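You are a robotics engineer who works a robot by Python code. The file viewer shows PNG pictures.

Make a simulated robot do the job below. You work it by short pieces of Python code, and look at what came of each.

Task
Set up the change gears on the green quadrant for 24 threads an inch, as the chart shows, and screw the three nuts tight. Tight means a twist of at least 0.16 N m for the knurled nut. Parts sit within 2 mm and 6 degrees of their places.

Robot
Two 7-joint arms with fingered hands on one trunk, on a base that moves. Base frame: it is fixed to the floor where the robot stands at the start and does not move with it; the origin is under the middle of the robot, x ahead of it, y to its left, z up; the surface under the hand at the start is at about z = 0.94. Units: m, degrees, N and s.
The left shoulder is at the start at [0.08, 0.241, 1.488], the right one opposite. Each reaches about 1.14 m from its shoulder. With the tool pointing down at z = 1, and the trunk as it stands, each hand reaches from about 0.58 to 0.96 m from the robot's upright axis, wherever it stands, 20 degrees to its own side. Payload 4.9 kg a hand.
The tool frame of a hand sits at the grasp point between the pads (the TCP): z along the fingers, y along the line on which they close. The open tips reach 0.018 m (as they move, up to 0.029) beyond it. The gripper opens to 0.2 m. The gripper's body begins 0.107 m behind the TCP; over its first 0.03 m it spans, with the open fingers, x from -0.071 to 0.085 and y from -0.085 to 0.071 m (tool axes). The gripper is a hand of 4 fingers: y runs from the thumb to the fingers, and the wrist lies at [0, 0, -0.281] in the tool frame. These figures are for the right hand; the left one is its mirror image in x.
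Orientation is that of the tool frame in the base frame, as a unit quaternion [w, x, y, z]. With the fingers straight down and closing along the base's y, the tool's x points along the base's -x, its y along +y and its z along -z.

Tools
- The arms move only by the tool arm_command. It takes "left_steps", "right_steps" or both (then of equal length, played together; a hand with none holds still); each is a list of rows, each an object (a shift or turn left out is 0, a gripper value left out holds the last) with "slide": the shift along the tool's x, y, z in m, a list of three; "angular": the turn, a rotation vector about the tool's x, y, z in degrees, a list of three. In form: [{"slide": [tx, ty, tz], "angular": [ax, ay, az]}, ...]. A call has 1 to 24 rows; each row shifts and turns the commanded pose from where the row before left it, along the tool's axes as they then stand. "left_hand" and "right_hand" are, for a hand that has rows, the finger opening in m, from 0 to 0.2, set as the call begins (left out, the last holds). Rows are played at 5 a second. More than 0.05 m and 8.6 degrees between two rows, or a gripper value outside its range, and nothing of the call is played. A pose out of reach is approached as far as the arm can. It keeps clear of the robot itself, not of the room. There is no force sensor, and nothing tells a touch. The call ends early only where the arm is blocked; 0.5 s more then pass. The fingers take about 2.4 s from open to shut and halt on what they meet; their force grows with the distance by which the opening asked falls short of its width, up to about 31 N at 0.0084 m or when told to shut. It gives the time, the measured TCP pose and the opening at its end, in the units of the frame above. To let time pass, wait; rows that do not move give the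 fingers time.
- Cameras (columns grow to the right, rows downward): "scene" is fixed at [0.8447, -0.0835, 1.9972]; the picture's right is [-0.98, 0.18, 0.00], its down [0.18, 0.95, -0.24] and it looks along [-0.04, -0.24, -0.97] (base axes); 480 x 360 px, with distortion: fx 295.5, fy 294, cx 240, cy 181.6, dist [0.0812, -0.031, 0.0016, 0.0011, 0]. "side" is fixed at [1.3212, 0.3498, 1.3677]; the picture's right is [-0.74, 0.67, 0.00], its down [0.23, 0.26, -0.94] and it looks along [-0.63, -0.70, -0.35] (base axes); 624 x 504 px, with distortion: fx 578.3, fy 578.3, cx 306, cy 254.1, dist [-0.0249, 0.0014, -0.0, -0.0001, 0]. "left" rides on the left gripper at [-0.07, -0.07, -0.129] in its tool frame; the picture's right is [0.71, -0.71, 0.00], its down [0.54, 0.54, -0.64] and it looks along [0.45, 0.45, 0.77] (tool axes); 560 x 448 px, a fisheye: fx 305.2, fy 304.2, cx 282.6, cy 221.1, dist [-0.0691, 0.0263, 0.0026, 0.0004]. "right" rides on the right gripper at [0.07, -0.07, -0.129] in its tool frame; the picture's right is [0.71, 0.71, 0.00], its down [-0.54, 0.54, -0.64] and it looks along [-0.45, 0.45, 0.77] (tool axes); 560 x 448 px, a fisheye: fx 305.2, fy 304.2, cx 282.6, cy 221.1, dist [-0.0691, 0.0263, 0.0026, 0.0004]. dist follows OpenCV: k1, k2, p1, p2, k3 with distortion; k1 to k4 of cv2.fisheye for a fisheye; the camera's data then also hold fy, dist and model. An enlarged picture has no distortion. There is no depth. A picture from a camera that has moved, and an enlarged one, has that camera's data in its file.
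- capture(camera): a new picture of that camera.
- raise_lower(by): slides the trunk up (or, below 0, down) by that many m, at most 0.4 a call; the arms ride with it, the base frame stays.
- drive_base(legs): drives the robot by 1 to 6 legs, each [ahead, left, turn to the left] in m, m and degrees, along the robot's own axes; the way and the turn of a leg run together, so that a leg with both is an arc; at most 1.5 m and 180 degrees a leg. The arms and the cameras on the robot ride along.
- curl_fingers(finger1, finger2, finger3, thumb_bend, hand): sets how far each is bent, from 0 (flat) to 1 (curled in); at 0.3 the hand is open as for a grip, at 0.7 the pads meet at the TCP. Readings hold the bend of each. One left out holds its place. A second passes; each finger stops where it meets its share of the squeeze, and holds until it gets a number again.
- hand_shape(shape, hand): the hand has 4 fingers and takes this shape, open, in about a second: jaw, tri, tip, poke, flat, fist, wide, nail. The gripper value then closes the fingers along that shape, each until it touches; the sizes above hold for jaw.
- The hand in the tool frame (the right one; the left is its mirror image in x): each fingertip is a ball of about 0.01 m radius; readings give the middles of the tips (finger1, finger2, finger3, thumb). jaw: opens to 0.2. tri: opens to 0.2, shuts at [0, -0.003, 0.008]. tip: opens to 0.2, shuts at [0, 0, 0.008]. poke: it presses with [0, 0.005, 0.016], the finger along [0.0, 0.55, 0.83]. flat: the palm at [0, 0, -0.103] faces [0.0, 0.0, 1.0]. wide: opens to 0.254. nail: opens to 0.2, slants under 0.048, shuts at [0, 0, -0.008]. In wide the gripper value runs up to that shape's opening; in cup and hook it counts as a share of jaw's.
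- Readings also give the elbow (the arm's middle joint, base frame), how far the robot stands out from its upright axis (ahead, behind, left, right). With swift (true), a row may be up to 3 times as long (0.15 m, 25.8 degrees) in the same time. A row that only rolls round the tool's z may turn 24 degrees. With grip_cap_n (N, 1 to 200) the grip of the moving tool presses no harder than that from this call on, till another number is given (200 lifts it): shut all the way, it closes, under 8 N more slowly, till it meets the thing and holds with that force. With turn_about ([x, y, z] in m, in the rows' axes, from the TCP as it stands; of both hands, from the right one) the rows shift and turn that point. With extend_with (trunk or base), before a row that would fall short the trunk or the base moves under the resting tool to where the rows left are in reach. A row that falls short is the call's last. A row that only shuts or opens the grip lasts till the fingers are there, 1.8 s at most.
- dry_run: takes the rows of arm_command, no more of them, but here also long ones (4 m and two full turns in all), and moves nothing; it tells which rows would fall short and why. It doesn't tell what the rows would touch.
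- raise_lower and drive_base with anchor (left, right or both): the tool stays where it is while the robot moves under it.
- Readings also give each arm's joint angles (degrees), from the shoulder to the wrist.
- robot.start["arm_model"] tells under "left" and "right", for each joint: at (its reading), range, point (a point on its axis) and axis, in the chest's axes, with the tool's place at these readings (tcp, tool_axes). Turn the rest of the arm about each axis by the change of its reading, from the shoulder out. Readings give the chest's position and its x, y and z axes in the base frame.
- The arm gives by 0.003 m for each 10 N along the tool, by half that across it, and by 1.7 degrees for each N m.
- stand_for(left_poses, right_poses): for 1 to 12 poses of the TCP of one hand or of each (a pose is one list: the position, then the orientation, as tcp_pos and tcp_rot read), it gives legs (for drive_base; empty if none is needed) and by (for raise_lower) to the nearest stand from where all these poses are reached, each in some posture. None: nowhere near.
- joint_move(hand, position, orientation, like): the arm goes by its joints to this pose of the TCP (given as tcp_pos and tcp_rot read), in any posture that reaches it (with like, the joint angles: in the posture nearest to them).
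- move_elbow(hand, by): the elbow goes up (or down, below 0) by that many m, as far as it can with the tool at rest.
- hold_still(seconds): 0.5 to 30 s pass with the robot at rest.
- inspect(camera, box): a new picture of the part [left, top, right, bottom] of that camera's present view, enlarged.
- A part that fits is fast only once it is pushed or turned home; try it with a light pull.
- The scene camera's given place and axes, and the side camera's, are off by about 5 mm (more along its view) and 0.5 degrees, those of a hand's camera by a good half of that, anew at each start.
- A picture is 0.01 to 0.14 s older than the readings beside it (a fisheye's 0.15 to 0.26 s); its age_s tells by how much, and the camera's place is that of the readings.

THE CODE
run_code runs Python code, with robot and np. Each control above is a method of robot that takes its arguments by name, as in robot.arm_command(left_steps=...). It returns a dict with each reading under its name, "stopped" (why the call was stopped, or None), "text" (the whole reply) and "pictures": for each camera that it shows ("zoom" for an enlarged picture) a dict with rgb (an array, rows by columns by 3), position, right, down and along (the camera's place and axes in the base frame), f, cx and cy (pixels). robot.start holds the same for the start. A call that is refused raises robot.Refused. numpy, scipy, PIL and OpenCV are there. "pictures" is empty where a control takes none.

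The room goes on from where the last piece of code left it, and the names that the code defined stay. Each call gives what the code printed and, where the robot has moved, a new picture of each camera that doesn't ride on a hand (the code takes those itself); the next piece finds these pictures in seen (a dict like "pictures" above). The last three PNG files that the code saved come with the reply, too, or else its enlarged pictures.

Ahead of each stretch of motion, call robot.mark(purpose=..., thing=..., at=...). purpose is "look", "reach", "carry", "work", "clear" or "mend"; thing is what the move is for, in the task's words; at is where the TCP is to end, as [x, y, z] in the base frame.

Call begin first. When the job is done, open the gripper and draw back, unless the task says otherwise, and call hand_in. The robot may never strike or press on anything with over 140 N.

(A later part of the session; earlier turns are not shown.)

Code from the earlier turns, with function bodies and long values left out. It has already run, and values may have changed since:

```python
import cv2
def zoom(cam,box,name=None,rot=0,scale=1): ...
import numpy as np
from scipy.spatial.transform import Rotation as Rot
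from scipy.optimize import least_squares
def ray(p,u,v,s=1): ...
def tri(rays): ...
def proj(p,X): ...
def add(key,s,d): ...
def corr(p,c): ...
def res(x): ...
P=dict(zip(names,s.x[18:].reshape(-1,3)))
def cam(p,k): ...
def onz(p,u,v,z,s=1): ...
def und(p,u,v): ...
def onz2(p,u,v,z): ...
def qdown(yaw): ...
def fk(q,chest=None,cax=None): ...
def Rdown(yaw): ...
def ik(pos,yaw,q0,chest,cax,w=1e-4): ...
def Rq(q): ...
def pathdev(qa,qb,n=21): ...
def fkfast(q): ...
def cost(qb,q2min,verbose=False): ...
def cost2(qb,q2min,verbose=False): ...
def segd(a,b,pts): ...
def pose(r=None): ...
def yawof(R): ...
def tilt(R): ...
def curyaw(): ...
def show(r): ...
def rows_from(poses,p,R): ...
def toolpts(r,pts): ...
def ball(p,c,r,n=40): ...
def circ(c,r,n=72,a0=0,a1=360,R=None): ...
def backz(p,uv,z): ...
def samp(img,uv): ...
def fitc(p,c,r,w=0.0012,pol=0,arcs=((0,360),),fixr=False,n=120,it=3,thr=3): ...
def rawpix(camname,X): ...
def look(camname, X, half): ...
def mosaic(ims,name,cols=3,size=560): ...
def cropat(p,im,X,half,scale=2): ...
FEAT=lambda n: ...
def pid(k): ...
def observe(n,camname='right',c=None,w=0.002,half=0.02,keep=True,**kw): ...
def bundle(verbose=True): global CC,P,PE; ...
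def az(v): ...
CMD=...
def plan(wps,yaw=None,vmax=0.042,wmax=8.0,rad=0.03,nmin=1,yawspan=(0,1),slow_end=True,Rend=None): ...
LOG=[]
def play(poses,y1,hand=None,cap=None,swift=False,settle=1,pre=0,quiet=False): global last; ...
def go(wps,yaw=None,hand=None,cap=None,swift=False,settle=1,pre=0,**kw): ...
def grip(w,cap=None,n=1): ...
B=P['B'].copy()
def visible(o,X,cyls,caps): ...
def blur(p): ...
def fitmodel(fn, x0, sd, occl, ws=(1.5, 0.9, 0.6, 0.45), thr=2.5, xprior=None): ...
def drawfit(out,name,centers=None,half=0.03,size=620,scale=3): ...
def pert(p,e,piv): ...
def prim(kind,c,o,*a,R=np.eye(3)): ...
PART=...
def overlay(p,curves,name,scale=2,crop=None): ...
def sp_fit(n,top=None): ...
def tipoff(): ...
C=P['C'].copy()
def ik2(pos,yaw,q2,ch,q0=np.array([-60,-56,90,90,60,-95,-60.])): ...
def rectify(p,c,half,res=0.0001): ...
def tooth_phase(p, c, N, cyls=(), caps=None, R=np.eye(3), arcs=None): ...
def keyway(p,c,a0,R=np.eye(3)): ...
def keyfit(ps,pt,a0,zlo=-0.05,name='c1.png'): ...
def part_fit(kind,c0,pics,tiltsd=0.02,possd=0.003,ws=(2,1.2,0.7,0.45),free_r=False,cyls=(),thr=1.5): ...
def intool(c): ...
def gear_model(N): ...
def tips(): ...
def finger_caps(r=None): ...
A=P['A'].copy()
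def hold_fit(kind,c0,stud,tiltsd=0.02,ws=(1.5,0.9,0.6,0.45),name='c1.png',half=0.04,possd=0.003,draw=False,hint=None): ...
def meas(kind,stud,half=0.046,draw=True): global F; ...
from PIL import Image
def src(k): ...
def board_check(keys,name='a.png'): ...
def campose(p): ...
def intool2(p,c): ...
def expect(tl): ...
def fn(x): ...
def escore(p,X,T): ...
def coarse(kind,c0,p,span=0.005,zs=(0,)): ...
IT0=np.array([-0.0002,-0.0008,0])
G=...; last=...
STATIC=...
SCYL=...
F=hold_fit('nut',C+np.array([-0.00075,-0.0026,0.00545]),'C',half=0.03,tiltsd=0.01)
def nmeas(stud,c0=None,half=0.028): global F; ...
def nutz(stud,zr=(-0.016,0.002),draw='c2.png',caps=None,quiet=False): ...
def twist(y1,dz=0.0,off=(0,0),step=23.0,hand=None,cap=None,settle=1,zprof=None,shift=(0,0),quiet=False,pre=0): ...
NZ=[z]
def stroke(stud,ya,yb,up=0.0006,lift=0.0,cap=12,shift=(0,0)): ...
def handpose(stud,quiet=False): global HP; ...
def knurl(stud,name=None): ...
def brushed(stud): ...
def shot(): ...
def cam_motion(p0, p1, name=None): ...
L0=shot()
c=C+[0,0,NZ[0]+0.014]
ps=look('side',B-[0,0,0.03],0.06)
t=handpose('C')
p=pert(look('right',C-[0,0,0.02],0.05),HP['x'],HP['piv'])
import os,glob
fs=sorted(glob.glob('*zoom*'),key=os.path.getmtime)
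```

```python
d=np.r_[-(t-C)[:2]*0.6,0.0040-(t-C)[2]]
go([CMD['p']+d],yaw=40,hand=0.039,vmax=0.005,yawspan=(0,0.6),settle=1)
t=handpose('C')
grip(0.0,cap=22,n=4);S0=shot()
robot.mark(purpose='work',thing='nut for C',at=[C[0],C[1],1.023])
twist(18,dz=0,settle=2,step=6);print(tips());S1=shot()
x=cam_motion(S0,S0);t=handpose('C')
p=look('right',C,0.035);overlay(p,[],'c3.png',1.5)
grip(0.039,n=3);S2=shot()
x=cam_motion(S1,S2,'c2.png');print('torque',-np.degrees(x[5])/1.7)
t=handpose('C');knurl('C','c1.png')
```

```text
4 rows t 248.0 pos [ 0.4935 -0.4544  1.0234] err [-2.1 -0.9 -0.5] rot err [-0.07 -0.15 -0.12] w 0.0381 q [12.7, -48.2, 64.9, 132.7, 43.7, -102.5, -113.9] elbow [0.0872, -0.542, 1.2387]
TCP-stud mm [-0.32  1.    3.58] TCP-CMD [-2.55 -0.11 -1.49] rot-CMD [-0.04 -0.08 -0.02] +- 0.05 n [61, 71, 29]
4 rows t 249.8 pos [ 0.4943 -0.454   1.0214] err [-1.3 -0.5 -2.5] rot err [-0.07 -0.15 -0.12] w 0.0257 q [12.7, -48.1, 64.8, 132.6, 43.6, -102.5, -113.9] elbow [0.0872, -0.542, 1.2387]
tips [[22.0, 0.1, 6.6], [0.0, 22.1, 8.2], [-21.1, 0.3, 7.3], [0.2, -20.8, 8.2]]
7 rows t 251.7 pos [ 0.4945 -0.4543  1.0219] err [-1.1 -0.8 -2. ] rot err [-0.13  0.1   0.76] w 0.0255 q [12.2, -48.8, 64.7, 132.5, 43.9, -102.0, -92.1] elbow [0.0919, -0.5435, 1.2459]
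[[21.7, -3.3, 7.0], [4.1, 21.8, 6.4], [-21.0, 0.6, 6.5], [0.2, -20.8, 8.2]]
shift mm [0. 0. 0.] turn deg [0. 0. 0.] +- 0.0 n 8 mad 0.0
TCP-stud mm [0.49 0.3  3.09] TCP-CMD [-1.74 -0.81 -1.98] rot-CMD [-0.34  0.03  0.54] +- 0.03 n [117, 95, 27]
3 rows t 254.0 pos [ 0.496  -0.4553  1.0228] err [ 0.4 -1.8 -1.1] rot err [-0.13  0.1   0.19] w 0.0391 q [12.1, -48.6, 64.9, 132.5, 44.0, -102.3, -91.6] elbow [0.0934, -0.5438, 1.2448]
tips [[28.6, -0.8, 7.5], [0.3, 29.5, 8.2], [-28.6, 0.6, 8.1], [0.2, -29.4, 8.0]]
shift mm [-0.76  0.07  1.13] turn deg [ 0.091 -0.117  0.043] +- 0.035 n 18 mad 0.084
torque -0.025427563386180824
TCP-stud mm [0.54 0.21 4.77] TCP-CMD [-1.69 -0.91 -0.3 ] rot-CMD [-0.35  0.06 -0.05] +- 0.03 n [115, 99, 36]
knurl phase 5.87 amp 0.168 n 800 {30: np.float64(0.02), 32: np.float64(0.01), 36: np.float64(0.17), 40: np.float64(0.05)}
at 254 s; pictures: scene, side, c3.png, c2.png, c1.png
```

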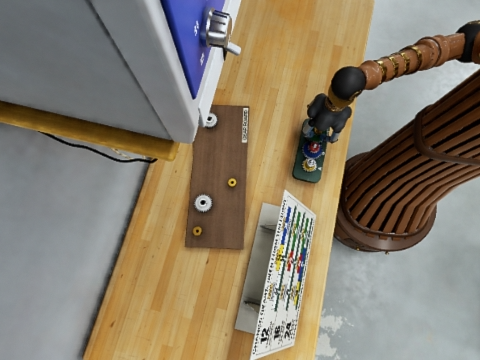

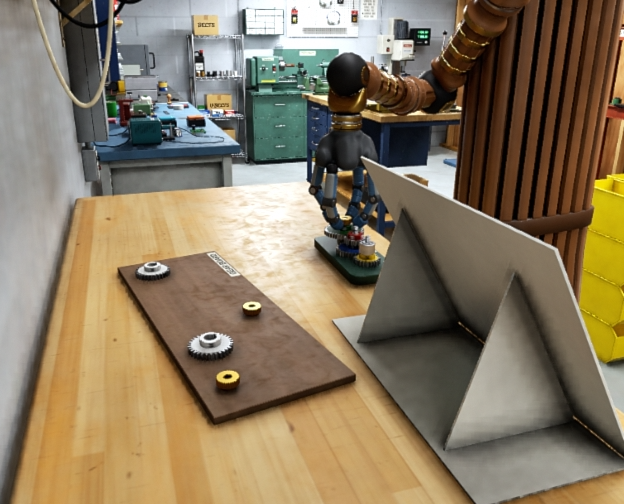

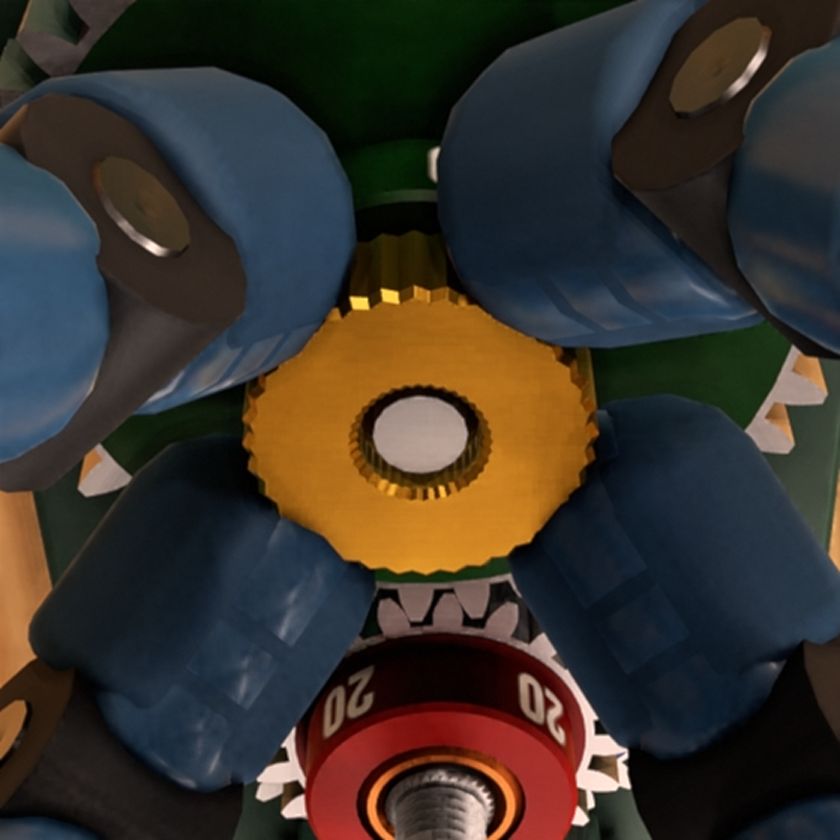

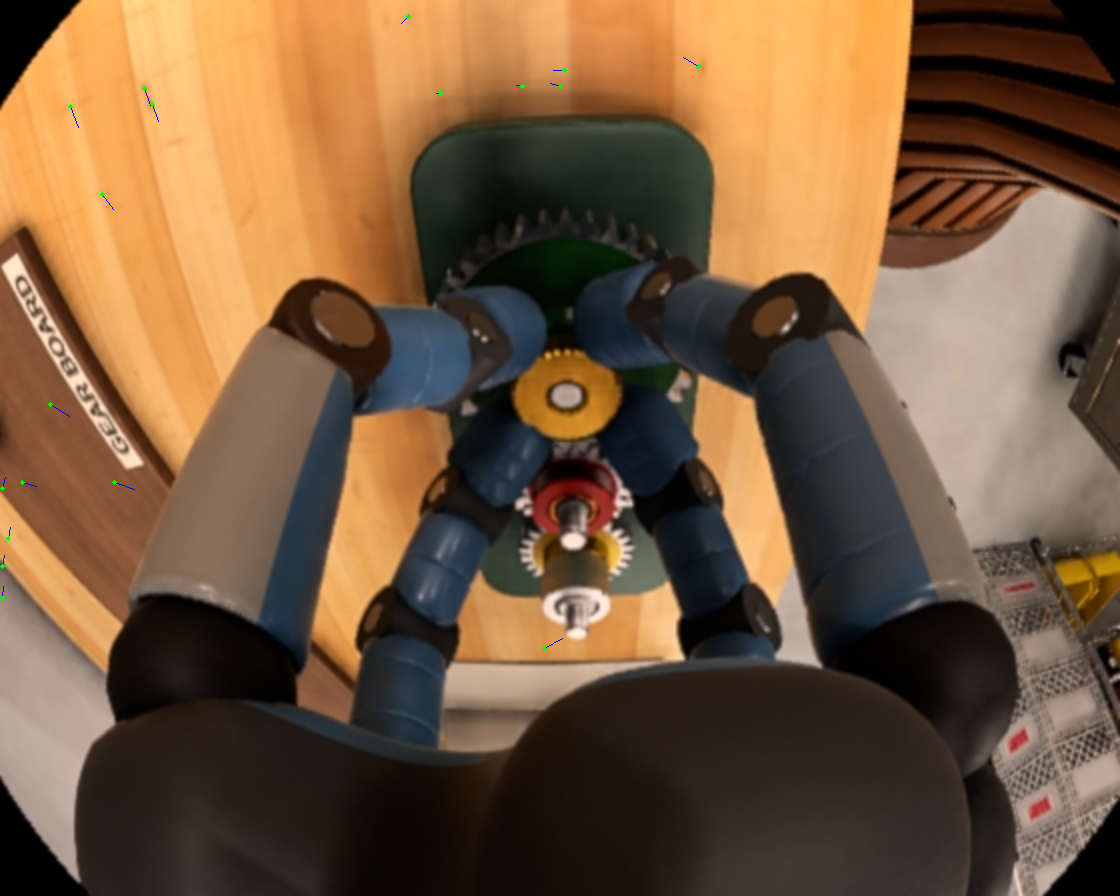

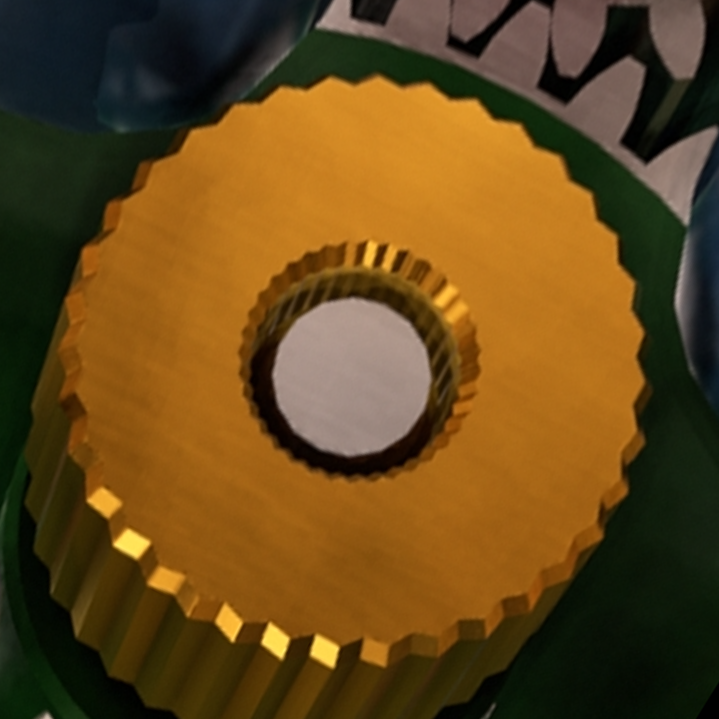

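```python
SCYL+=[(C.copy(),0.012,1.005,1.0103),(C.copy(),0.0148,1.0110,1.0197)]
STATIC=[(c,k) for c,k in STATIC if not(np.allclose(c,C) and (k[0]=='s' or k[1]==0.00925))]+[(C.copy(),('c',0.0059,0.0014,'all',40))]
c0=CMD['p'].copy();g=P['n2'].copy()
robot.mark(purpose='clear',thing='nut for C',at=[c0[0],c0[1],1.055])
poses,y1=plan([c0+[0,0,0.035],(0.69,-0.405,1.058),(g[0]+0.0015,g[1]+0.001,1.04),(g[0]+0.0015,g[1]+0.001,0.996)],yaw=62,rad=0.035,yawspan=(0.15,0.9))
k_=next(i for i,(pp,RR) in enumerate(poses) if pp[2]>1.045)+1
play(poses[:k_],18,settle=0,quiet=True)
robot.mark(purpose='reach',thing='nut for A',at=[g[0],g[1],0.972])
play(poses[k_:],y1,hand=0.044,settle=2)
def nut_on_board(c0,span=0.005,zs=(-0.002,0,0.002),tiltsd=0.002):
    global G,p
    p=look('right',c0+[0,0,0.014],0.03)
    G=part_fit('nut',coarse('nut',c0,p,span,zs),[p],tiltsd=tiltsd,ws=(1.0,0.7,0.5));it=intool2(p,G['c']+[0,0,0.014]);print('top in tool',(it*1000).round(2),tips());return it
it=nut_on_board(g-[0,0,0.014]);drawfit(G['out'],'c1.png',size=700)
ps=look('side',B-[0,0,0.03],0.06);overlay(ps,[],'c2.png');nutz('C',draw=None);
```

```text
13 rows t 257.6 pos [ 0.8248 -0.3338  0.9975] err [-1.  -0.8  1.5] rot err [-0.08 -0.31 -0.25] w 0.0445 q [-50.5, -54.6, 90.7, 91.4, 54.4, -91.0, -118.8] elbow [0.4545, -0.5319, 1.2959]
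nut c [ 0.8256 -0.3314  0.9522] d [-0.15  0.04  0.29] +- [0.07 0.2  0.34] tilt [-0.03 -0.01] dr 0.0 n [96]
top in tool [-2.47  0.14 32.74] [[31.2, -0.4, 7.8], [-0.2, 32.3, 7.6], [-32.1, -0.2, 7.8], [0.1, -31.5, 8.4]]
nut C bottom z mm -12.61 +- 0.05 side 0.08 n 120
at 258 s; pictures: scene, side, c1.png, c2.png
```

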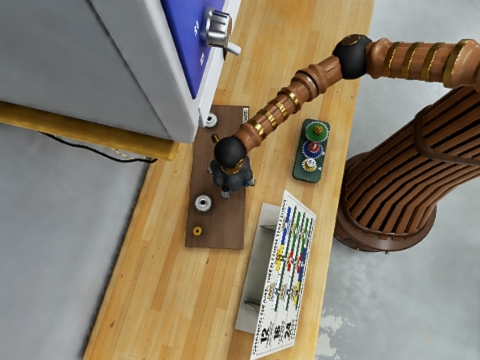

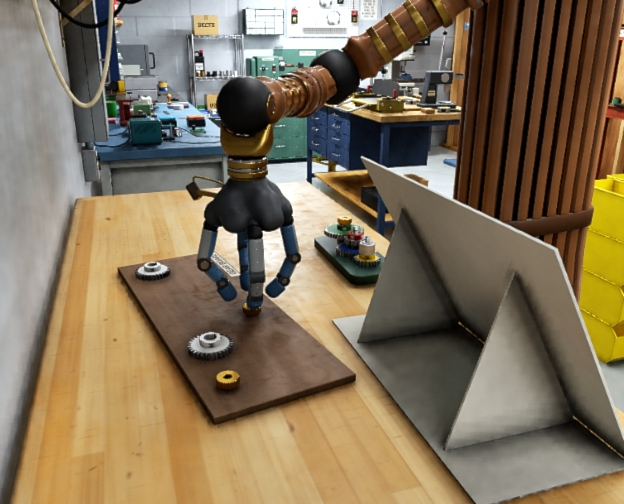

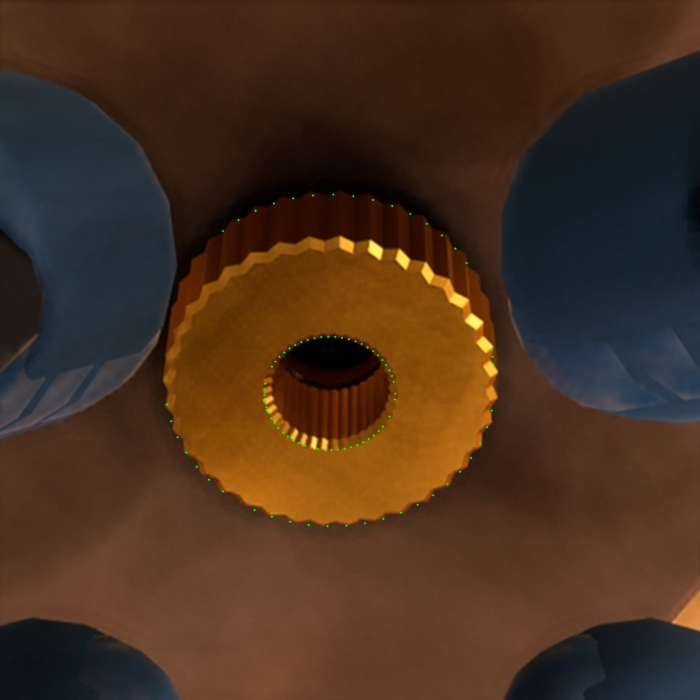

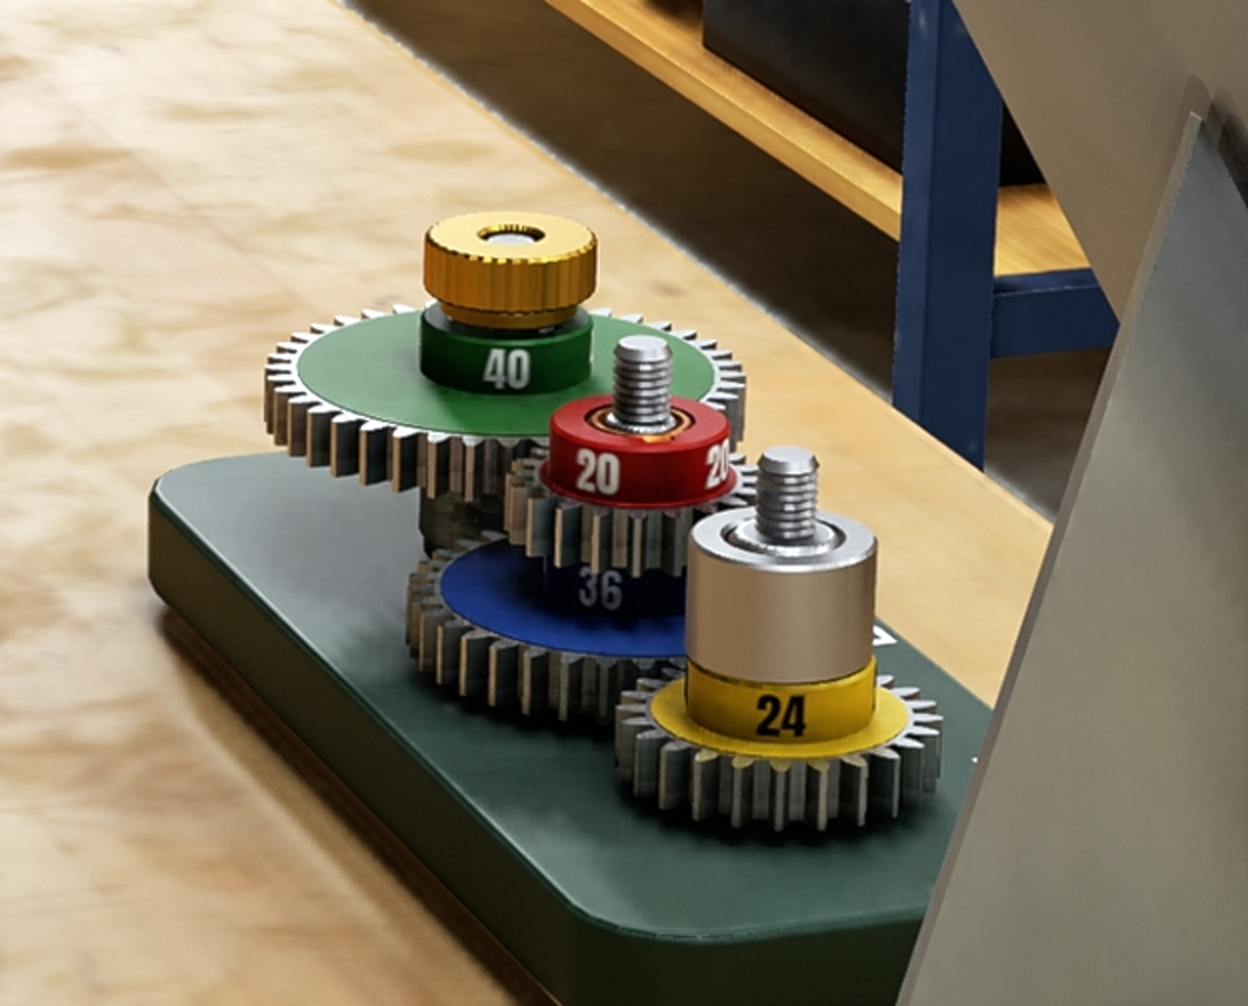

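```python
d=CMD['R']@(it-IT0)*0.8;d[2]=0.9715-CMD['p'][2];print(d)
go([CMD['p']+d],vmax=0.009,settle=1)
it=nut_on_board(G['c'],0.003,(-0.0015,0,0.0015))
if np.linalg.norm((it-IT0)[:2])<0.002 and it[2]<0.0063:
    grip(0.0,cap=12,n=4)
    it=nut_on_board(G['c'],0.003,(-0.0015,0,0.0015),0.01);print(tipoff()*1000)
drawfit(G['out'],'c1.png',size=700)
ps=look('side',g,0.04);overlay(ps,[],'c2.png',2);
```

```text
[ 0.0002  0.002  -0.0245]
4 rows t 258.6 pos [ 0.8231 -0.3321  0.9719] err [-2.9 -1.   0.4] rot err [-0.08 -0.31 -0.25] w 0.0445 q [-50.9, -52.9, 89.9, 89.1, 52.7, -89.1, -119.8] elbow [0.4519, -0.5236, 1.2851]
nut c [ 0.8251 -0.3317  0.9484] d [-0.66  1.5  -2.22] +- [0.07 0.18 0.28] tilt [-0.04  0.  ] dr 0.0 n [115]
top in tool [-0.24 -1.29  9.14] [[31.2, -0.4, 7.8], [-0.2, 32.3, 7.6], [-32.1, -0.2, 7.8], [0.1, -31.5, 8.4]]
at 259 s; pictures: scene, side, c1.png, c2.png
```

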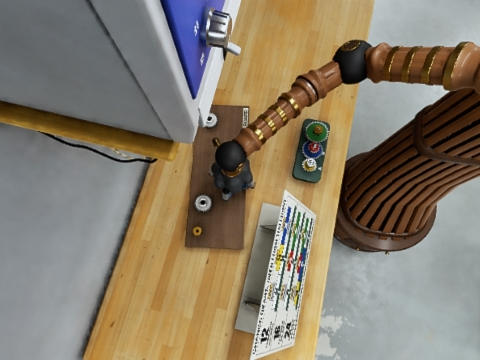

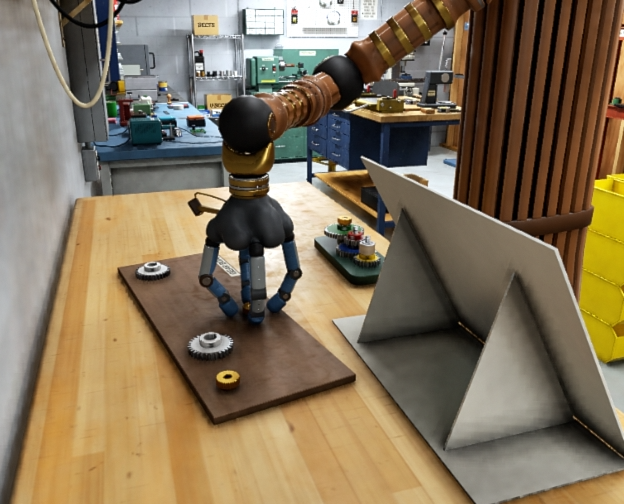

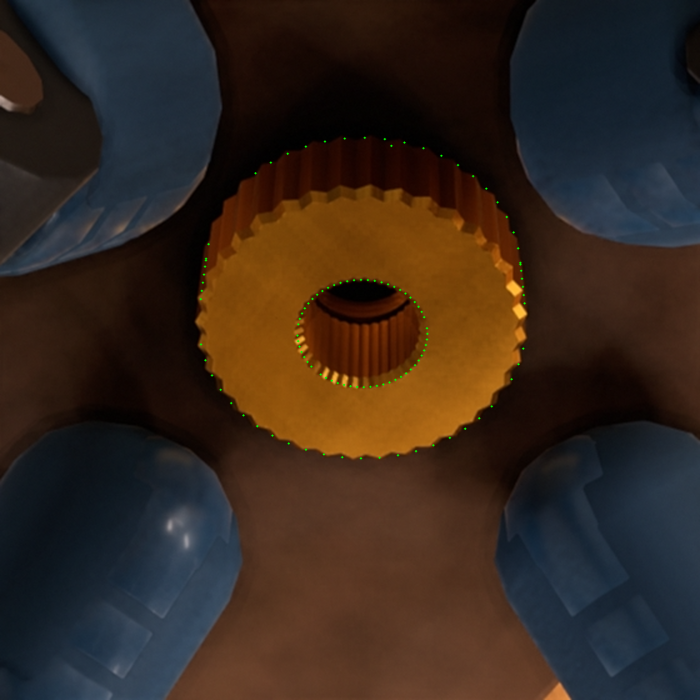

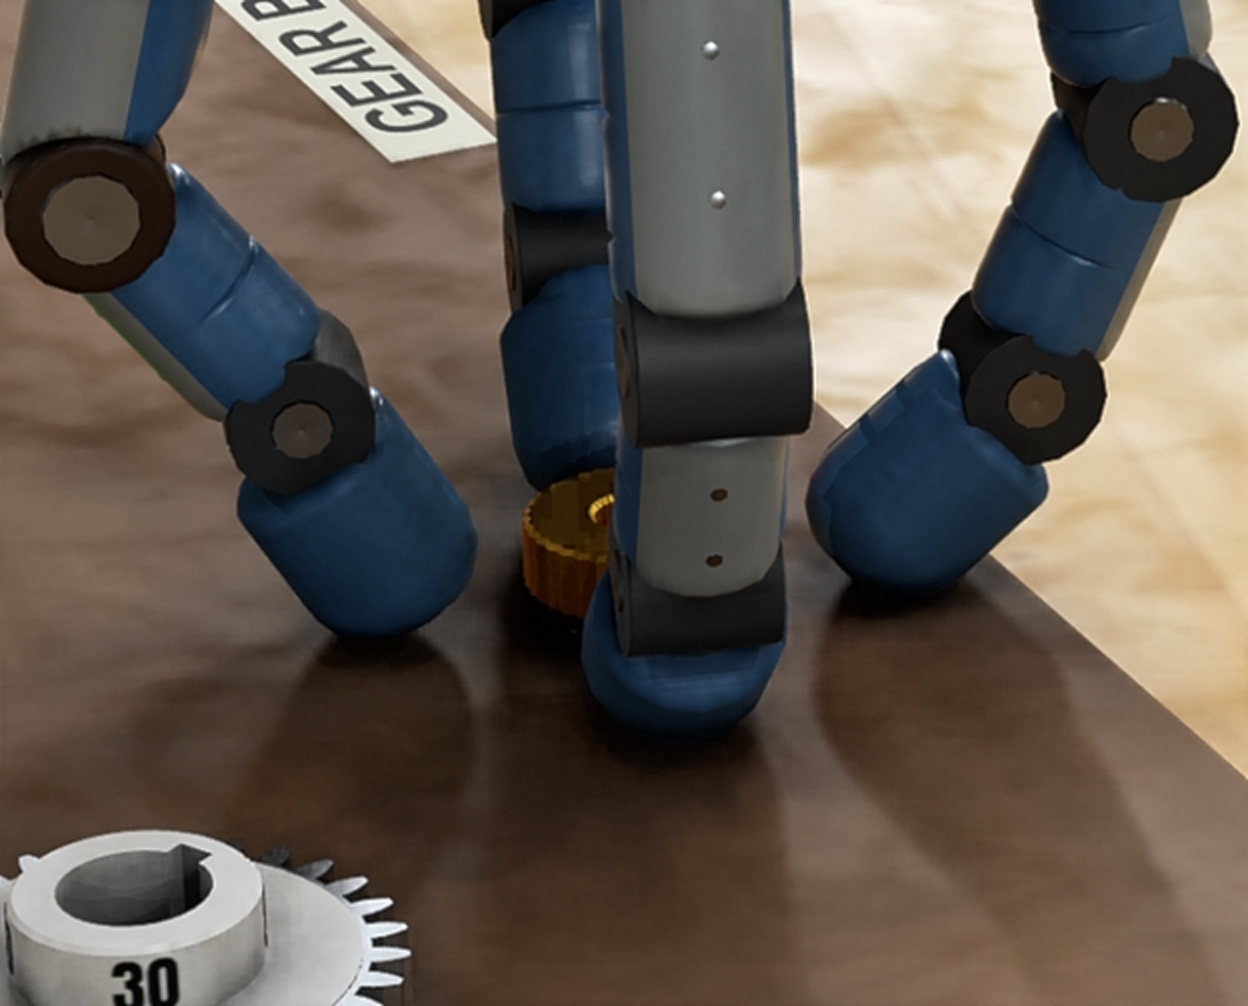

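```python
print(campose(p)[0],pose()[0],CMD['p'])
G2=part_fit('nut',g-[0,0,0.014],[ps,look('scene',g,0.04)],tiltsd=0.001,possd=0.0005,ws=(1.0,0.7,0.5))
o_=p['position'];c_=G['c']+[0,0,0.014]
for zt in (0.9625,0.964,0.966):
    c1=o_+(c_-o_)*(zt-o_[2])/(c_[2]-o_[2]);f=fitc(p,c1,0.0147,w=0.001,pol=0,thr=1,arcs=[(25,200)]);f2=fitc(p,c1,0.0059,w=0.0006,thr=1);print(zt,f['r'],f['mad'],f2['r'],(intool2(p,c1)*1000).round(2))
T=toolpts(last,last['right_fingertips'])
overlay(ps,[ball(ps,c,0.01) for c in T]+[(circ(g,0.0147,36),(255,0,0))],'c2.png',2);
```

```text
[ 0.8238 -0.3313  0.9716] [ 0.8231 -0.3321  0.9719] [ 0.826  -0.3311  0.9715]
nut c [ 0.8247 -0.3342  0.9518] d [ 0.33 -0.19 -0.08] +- [0.27 0.37 0.23] tilt [-0.  0.] dr 0.0 n [38, 0]
0.9625 0.014587423532963448 0.15101889283991066 0.005965143893840314 [-0.22 -1.32  9.09]
0.964 0.01443115086783578 0.13963734340995992 0.0058977069061405835 [ 0.52 -2.05  7.59]
0.966 0.01421307753823737 0.15323943588367583 0.005814570677777527 [ 1.51 -3.02  5.6 ]
at 259 s; pictures: c2.png
```

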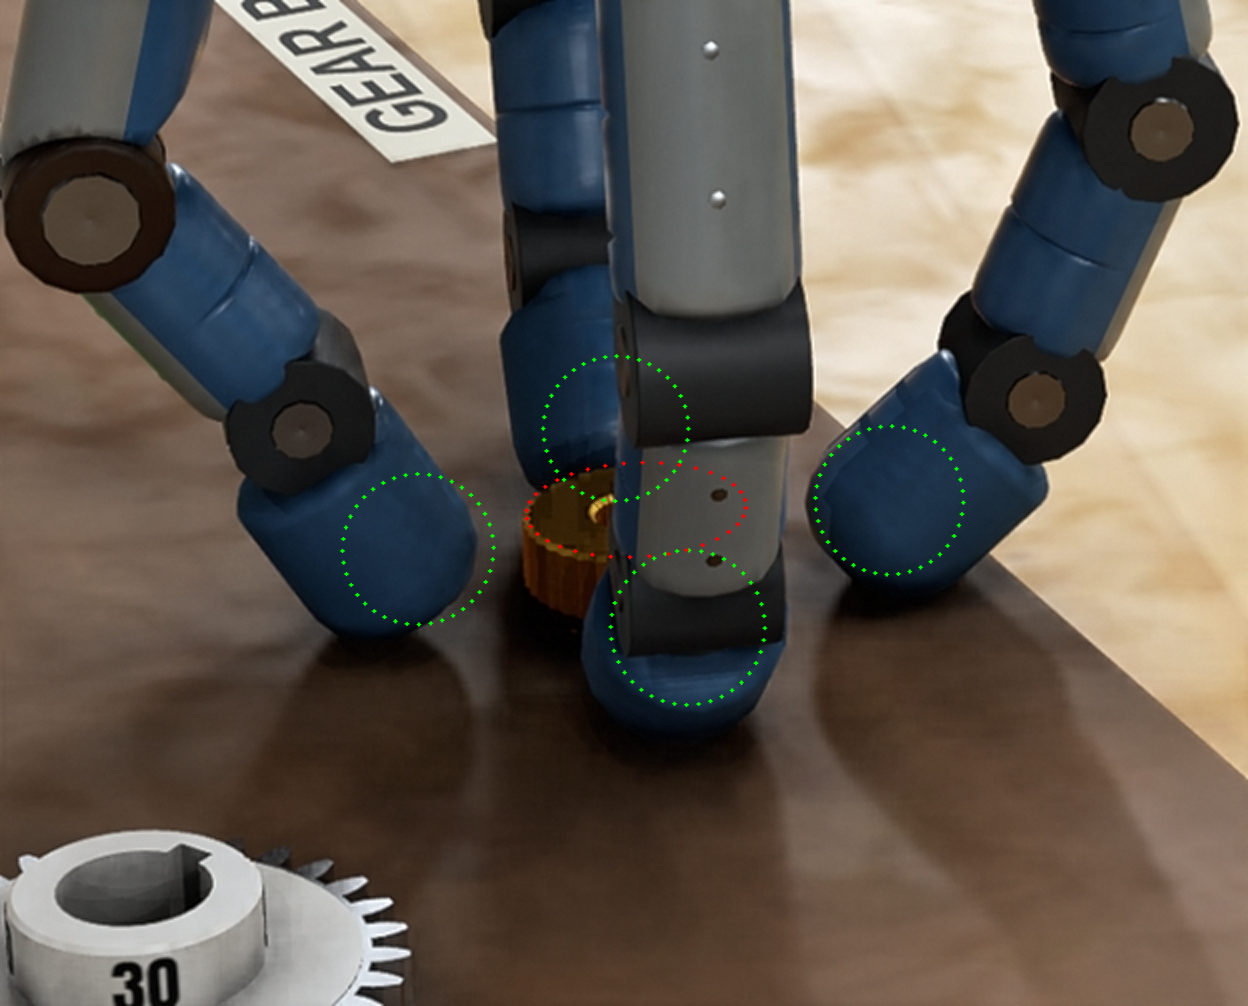

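```python
d=CMD['R']@np.array([0.0005,-0.0009,0.0008])
go([CMD['p']+d],nmin=1,settle=0)
grip(0.0,cap=12,n=4)
PART['nut']['pr']=[('c',0.0059,0.014,'all',60),('c',0.01475,0.0133,'far',50),('s',0.0149,0.0052,0.012,6),('c',0.01475,0.0047,'near',50),('c',0.0120,0.0004,'near',30)]
it=nut_on_board(g-[0,0,0.013],0.004,(-0.0015,0,0.0015),0.01);print(tipoff()*1000)
drawfit(G['out'],'c1.png',size=700)
ps=look('side',g,0.04);overlay(ps,[(circ(g,0.0147,36),(255,0,0))],'c2.png',2);
```

```text
1 rows t 259.1 pos [ 0.8236 -0.333   0.9718] err [-3.  -1.1  1.1] rot err [ 0.02 -0.26 -0.25] w 0.0446 q [-50.8, -52.9, 89.9, 89.0, 52.7, -89.0, -120.0] elbow [0.4519, -0.5236, 1.2851]
4 rows t 260.7 pos [ 0.8252 -0.3335  0.9718] err [-1.4 -1.6  1.1] rot err [-0.08 -0.31 -0.25] w 0.0287 q [-50.9, -52.9, 89.9, 89.0, 52.6, -88.9, -119.9] elbow [0.4519, -0.5236, 1.2851]
tips [[20.6, -1.4, 6.8], [0.3, 20.9, 6.4], [-23.1, 0.3, 7.1], [0.1, -22.6, 6.7]]
nut c [ 0.8264 -0.3337  0.954 ] d [ 0.1  -0.87  1.13] +- [0.12 0.36 0.48] tilt [-0.36  0.01] dr 0.0 n [69]
top in tool [-0.33 -2.51  2.47] [[20.6, -1.4, 6.8], [0.3, 20.9, 6.4], [-23.1, 0.3, 7.1], [0.1, -22.6, 6.7]]
[-1.25 -0.85  0.  ]
at 261 s; pictures: scene, side, c1.png, c2.png
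```

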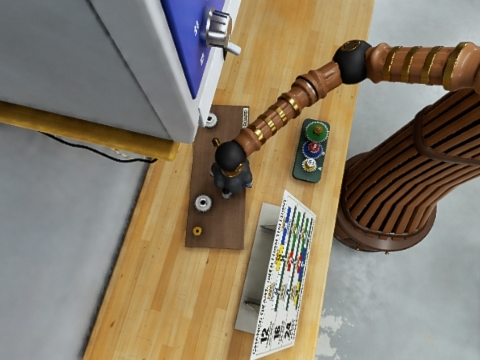

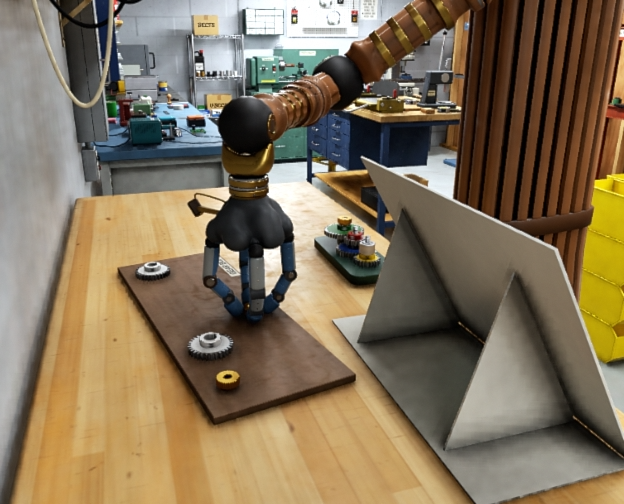

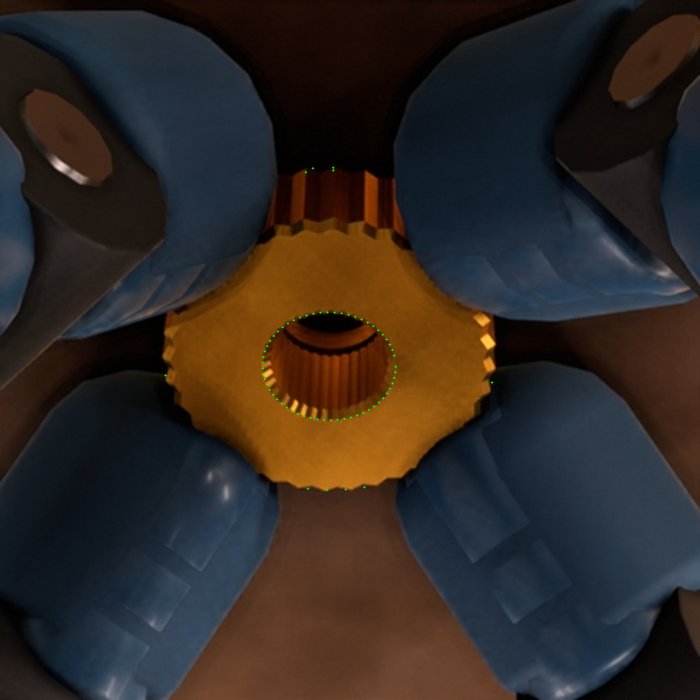

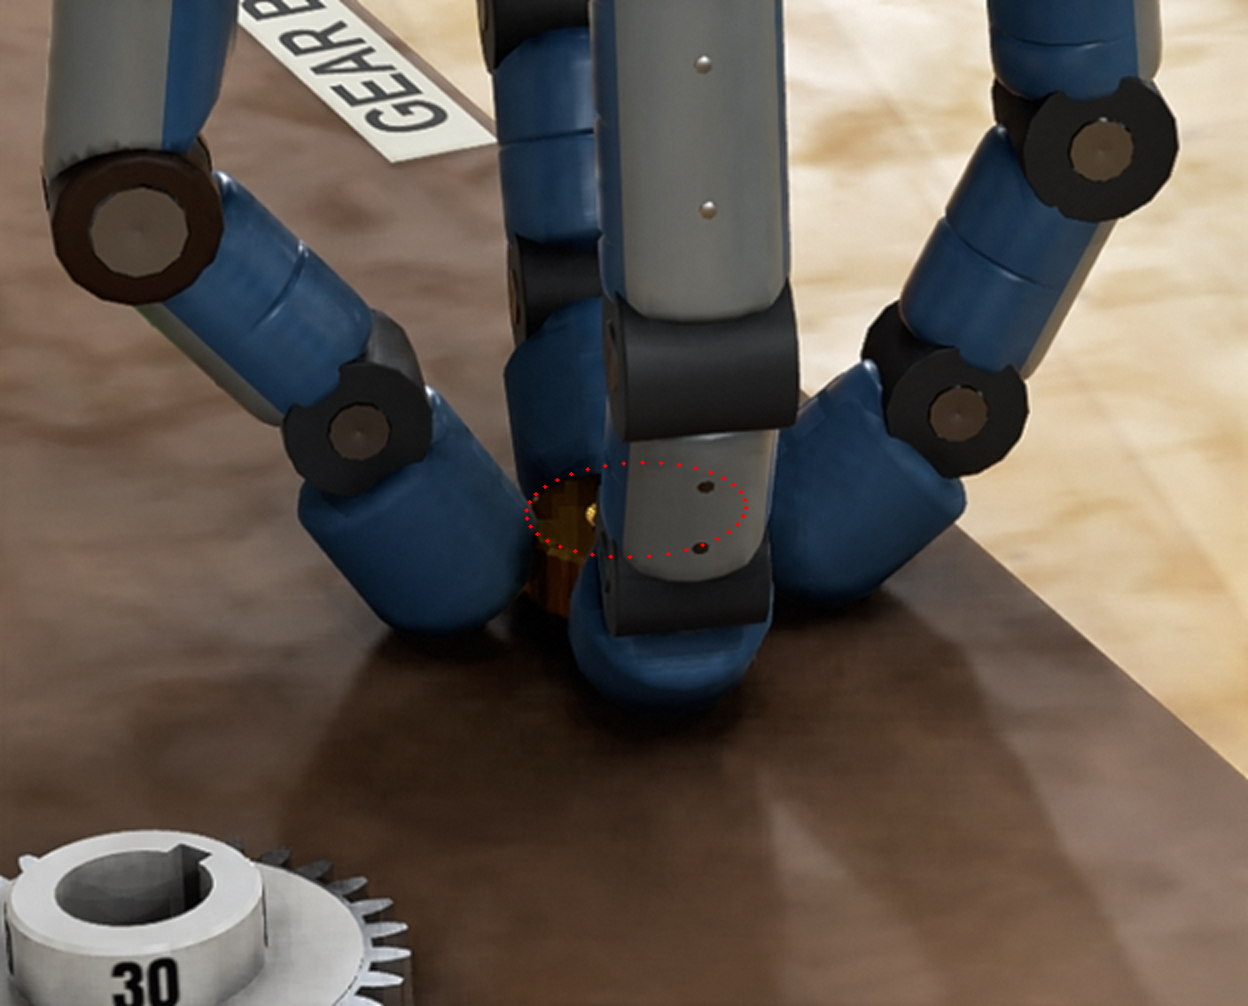

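```python
IT=np.array([-0.00125,-0.0015,0.0183]);YA=100.0
robot.mark(purpose='carry',thing='nut for A',at=[A[0],A[1],1.031])
off=Rdown(YA)@np.array([IT[0],IT[1],0]);t=A-off+[0.0019,0.0005,0];c0=CMD['p'].copy()
go([(c0[0],c0[1],1.025),(0.69,-0.405,1.058),(t[0],t[1],1.06),(t[0],t[1],1.0405)],yaw=YA,vmax=0.036,rad=0.04,yawspan=(0.1,0.85),settle=3);print(tips())
def nut_hover(stud,zr):
    # height from the side camera first, then the joint fit
    S=P[stud];c0=expect(IT);ps=look('side',S+[0,0,0.005],0.025);o=ps['position'];caps=[(a,b_,r-0.002) for a,b_,r in finger_caps()]
    prs=[('c',0.0059,0.014,'all',50),('c',0.0147,0.0135,'far',50),('c',0.0147,0.0136,'near',50),('c',0.0149,0.0047,'near',50),('c',0.012,0.0004,'near',30)]
    L=[prim(k[0],c0,o,*k[1:]) for k in prs];X,T=np.vstack([l[0] for l in L]),np.vstack([l[1] for l in L])
    v=visible(o,X,[(c0,0.012,c0[2],c0[2]+0.004),(c0,0.0146,c0[2]+0.0048,c0[2]+0.0133)],caps);e=np.array([-0.68,0.73,0])
    b=max((escore(ps,X[v]+e*a+[0,0,dz],T[v]),a,dz) for a in np.arange(-0.004,0.004,0.0003) for dz in np.arange(-0.004,0.004,0.0002))
    c1=c0+e*b[1]+[0,0,b[2]];print('start',((c1-S)*1000).round(1),'expected',((c0-S)*1000).round(1));return nmeas(stud,c1)
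s_=src('code77').split('def meas')[0].replace("look('right',P[n]-[0,0,0.015],0.028)","look('right',P[n]-[0,0,0.015],0.042)").replace("d0=np.r_[b2[1:],0]+e0","d0=np.r_[b2[1:],0]+e0\n    if kind=='nut':\n        ee=np.array([-0.68,0.73,0]);al=np.array([0.73,0.68,0]);d0=al*(d0@al)");exec(s_)
o=nut_hover('A',None)
```

```text
17 rows t 264.2 pos [ 0.5407 -0.346   1.0397] err [-2.6 -0.7 -0.8] rot err [ 0.01 -0.16 -0.02] w 0.0287 q [-11.9, -57.4, 63.8, 135.5, 49.5, -96.7, -145.5] elbow [0.2189, -0.615, 1.2991]
[[21.0, 0.1, 6.9], [0.3, 20.9, 6.4], [-22.9, -1.4, 6.6], [0.1, -22.6, 6.7]]
start [0.1 0.1 3.2] expected [-0.4  0.6  3. ]
part-stud mm [-0.88 -1.38  2.4 ] +- [0.13 0.1  0.09] tilt [0.   0.65] cam err [-0.68 -2.1  -0.74] [ 0.09 -0.1  -0.04] side [-0.05 -0.19] n [42, 68, 196, 23, 43, 84] start [-1.  -2.2 -1.5]
in tool [-1.35 -1.67 18.17]
at 264 s; pictures: scene, side, c1.png
```

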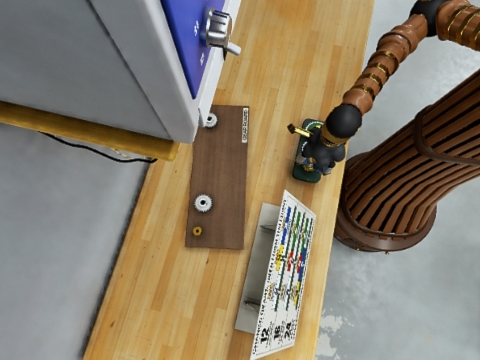

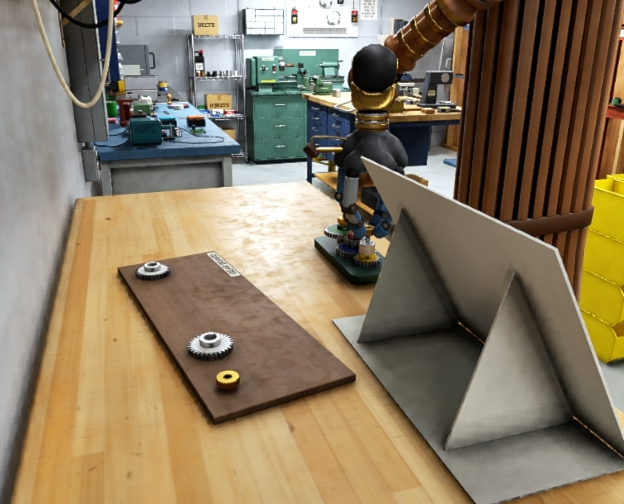

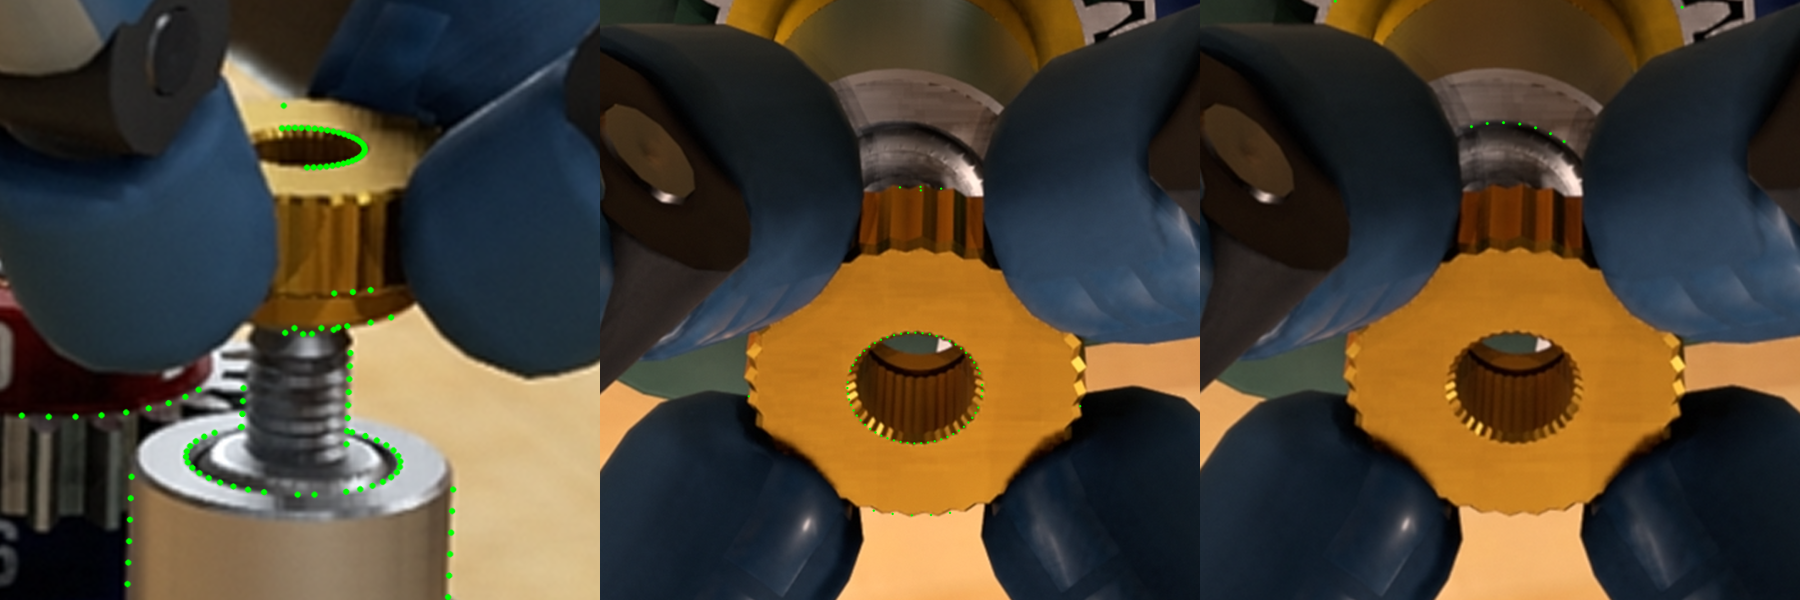

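```python
IT=intool2(F['hp'],F['c']-F['cam'][:3])
c0=CMD['p'].copy();d=np.array([0.0008,0.0011,0])
go([c0+d+[0,0,-0.0015],c0+d+[0,0,-0.0098]],vmax=0.0025,rad=0.001,settle=2);print(tips())
NZ[0]=nutz('A',(-0.009,0.002));t=handpose('A')
p=look('right',A,0.035);overlay(p,[],'c1.png',1.5);
```

```text
9 rows t 266.1 pos [ 0.5441 -0.3444  1.0311] err [ 0.  -0.2  0.4] rot err [ 0.1  -0.24 -0.02] w 0.0289 q [-12.2, -57.1, 63.0, 134.6, 48.8, -96.0, -145.7] elbow [0.2227, -0.6097, 1.2957]
[[21.4, -0.5, 7.0], [0.3, 20.9, 6.4], [-22.9, -1.4, 6.6], [0.1, -22.6, 6.7]]
nut A bottom z mm -5.77 +- 0.06 side -0.2 n 64
TCP-stud mm [-0.8  -1.6  11.62] TCP-CMD [-2.24 -1.71 -0.22] rot-CMD [ 0.02 -0.09 -0.28] +- 0.06 n [17, 29, 78]
at 266 s; pictures: scene, side, c2.png, c1.png
```

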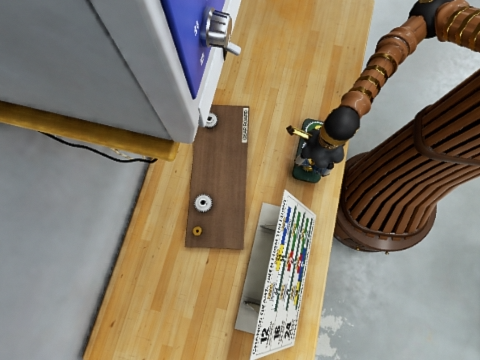

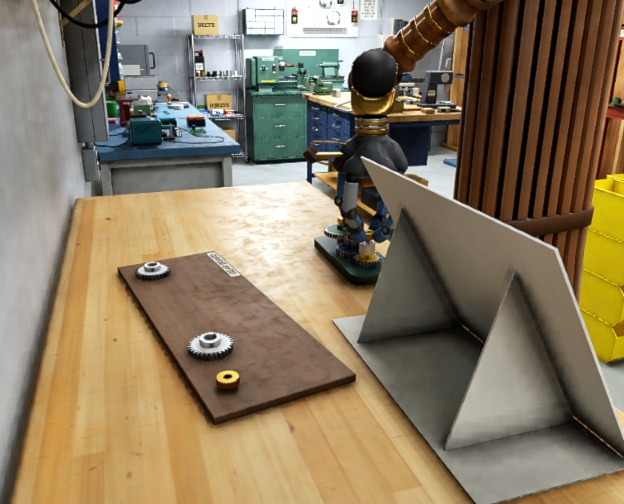

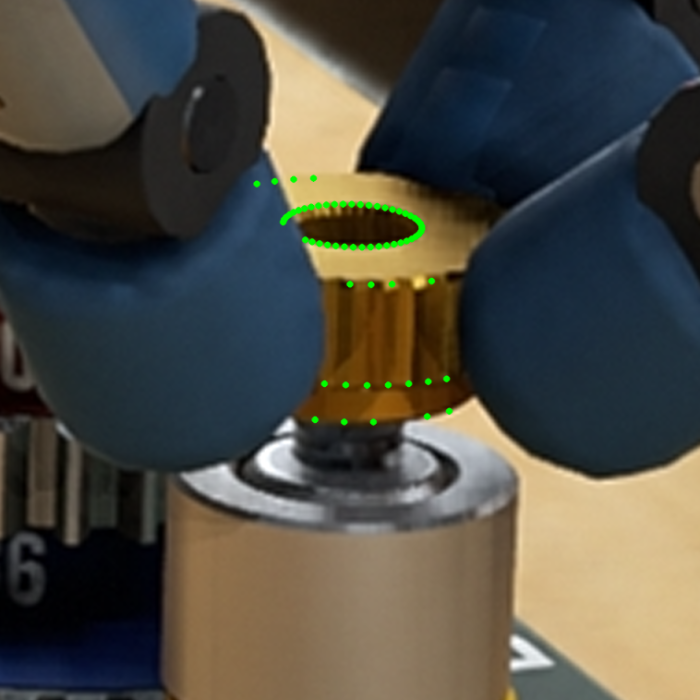

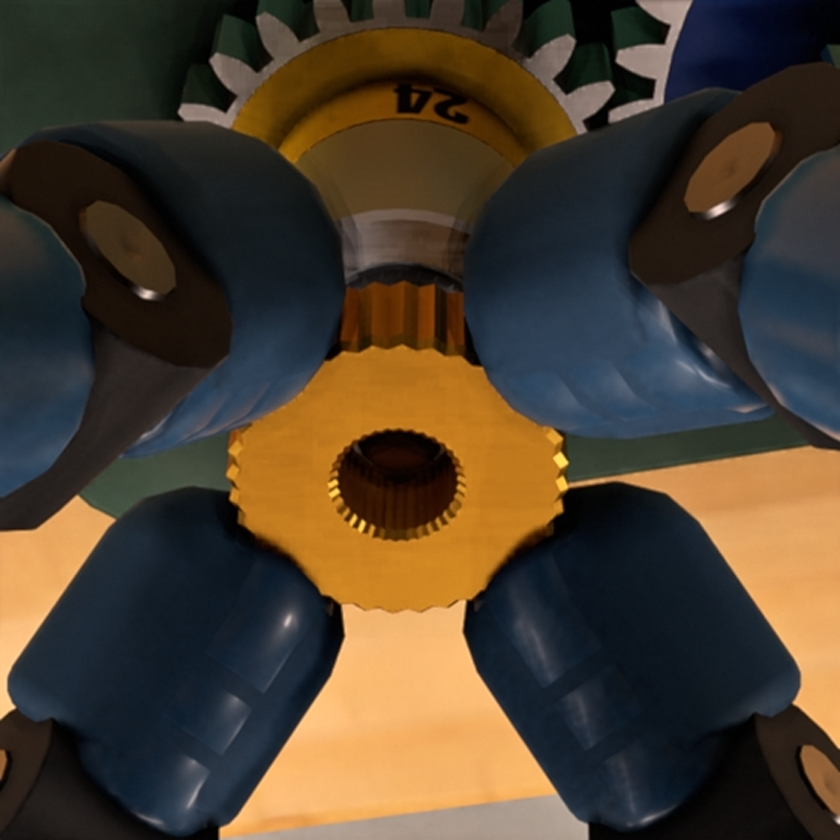

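```python
robot.mark(purpose='work',thing='nut for A',at=[A[0],A[1],1.023])
zA0=NZ[0]
twist(-217,dz=-0.0012,off=(-0.0014,-0.0011),settle=1,step=25);print(tips())
NZ[0]=zA0-0.0015*317/360;t=handpose('A')
PS_prof=look('side',A+[0,0,0.01],0.05);T_prof=t.copy();overlay(PS_prof,[],'c3.png',2)
twist(122,dz=0.0006,shift=-(t-A)[:2]*0.9,hand=0.039,pre=1,settle=2,step=25);print(tips())
print('predicted',NZ[0]);z=nutz('A',(NZ[0]-0.0008,NZ[0]+0.0016));t=handpose('A')
p=look('right',A,0.035);overlay(p,[],'c1.png',1.5);
```

```text
15 rows t 269.8 pos [ 0.543  -0.3458  1.029 ] err [-2.4 -1.4 -0.5] rot err [-0.14 -0.07  0.17] w 0.0287 q [4.9, -31.9, 64.8, 134.1, 32.0, -115.4, 147.8] elbow [0.1726, -0.4631, 1.1646]
[[21.2, 0.0, 6.5], [-1.6, 20.9, 7.0], [-22.9, -1.4, 6.6], [0.1, -22.6, 6.7]]
TCP-stud mm [ 0.31 -2.12  9.85] TCP-CMD [-2.42 -2.08 -0.8 ] rot-CMD [-0.19  0.   -0.32] +- 0.11 n [19, 74, 17]
18 rows t 274.8 pos [ 0.5427 -0.3439  1.0292] err [-2.4 -1.4 -0.9] rot err [0.   0.   0.26] w 0.0382 q [-16.3, -63.2, 60.9, 134.3, 51.2, -90.1, -162.8] elbow [0.2466, -0.6352, 1.3329]
[[29.4, 1.1, 8.1], [-0.4, 29.3, 8.0], [-29.2, -0.4, 7.7], [1.1, -28.7, 8.1]]
predicted -0.007090152387053208
nut A bottom z mm -7.86 +- 0.08 side 0.21 n 43
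TCP-stud mm [-0.56 -0.19 10.69] TCP-CMD [-3.01 -2.05 -0.55] rot-CMD [0.34 0.05 0.1 ] +- 0.07 n [9, 63, 20]
at 275 s; pictures: scene, side, c3.png, c2.png, c1.png
```

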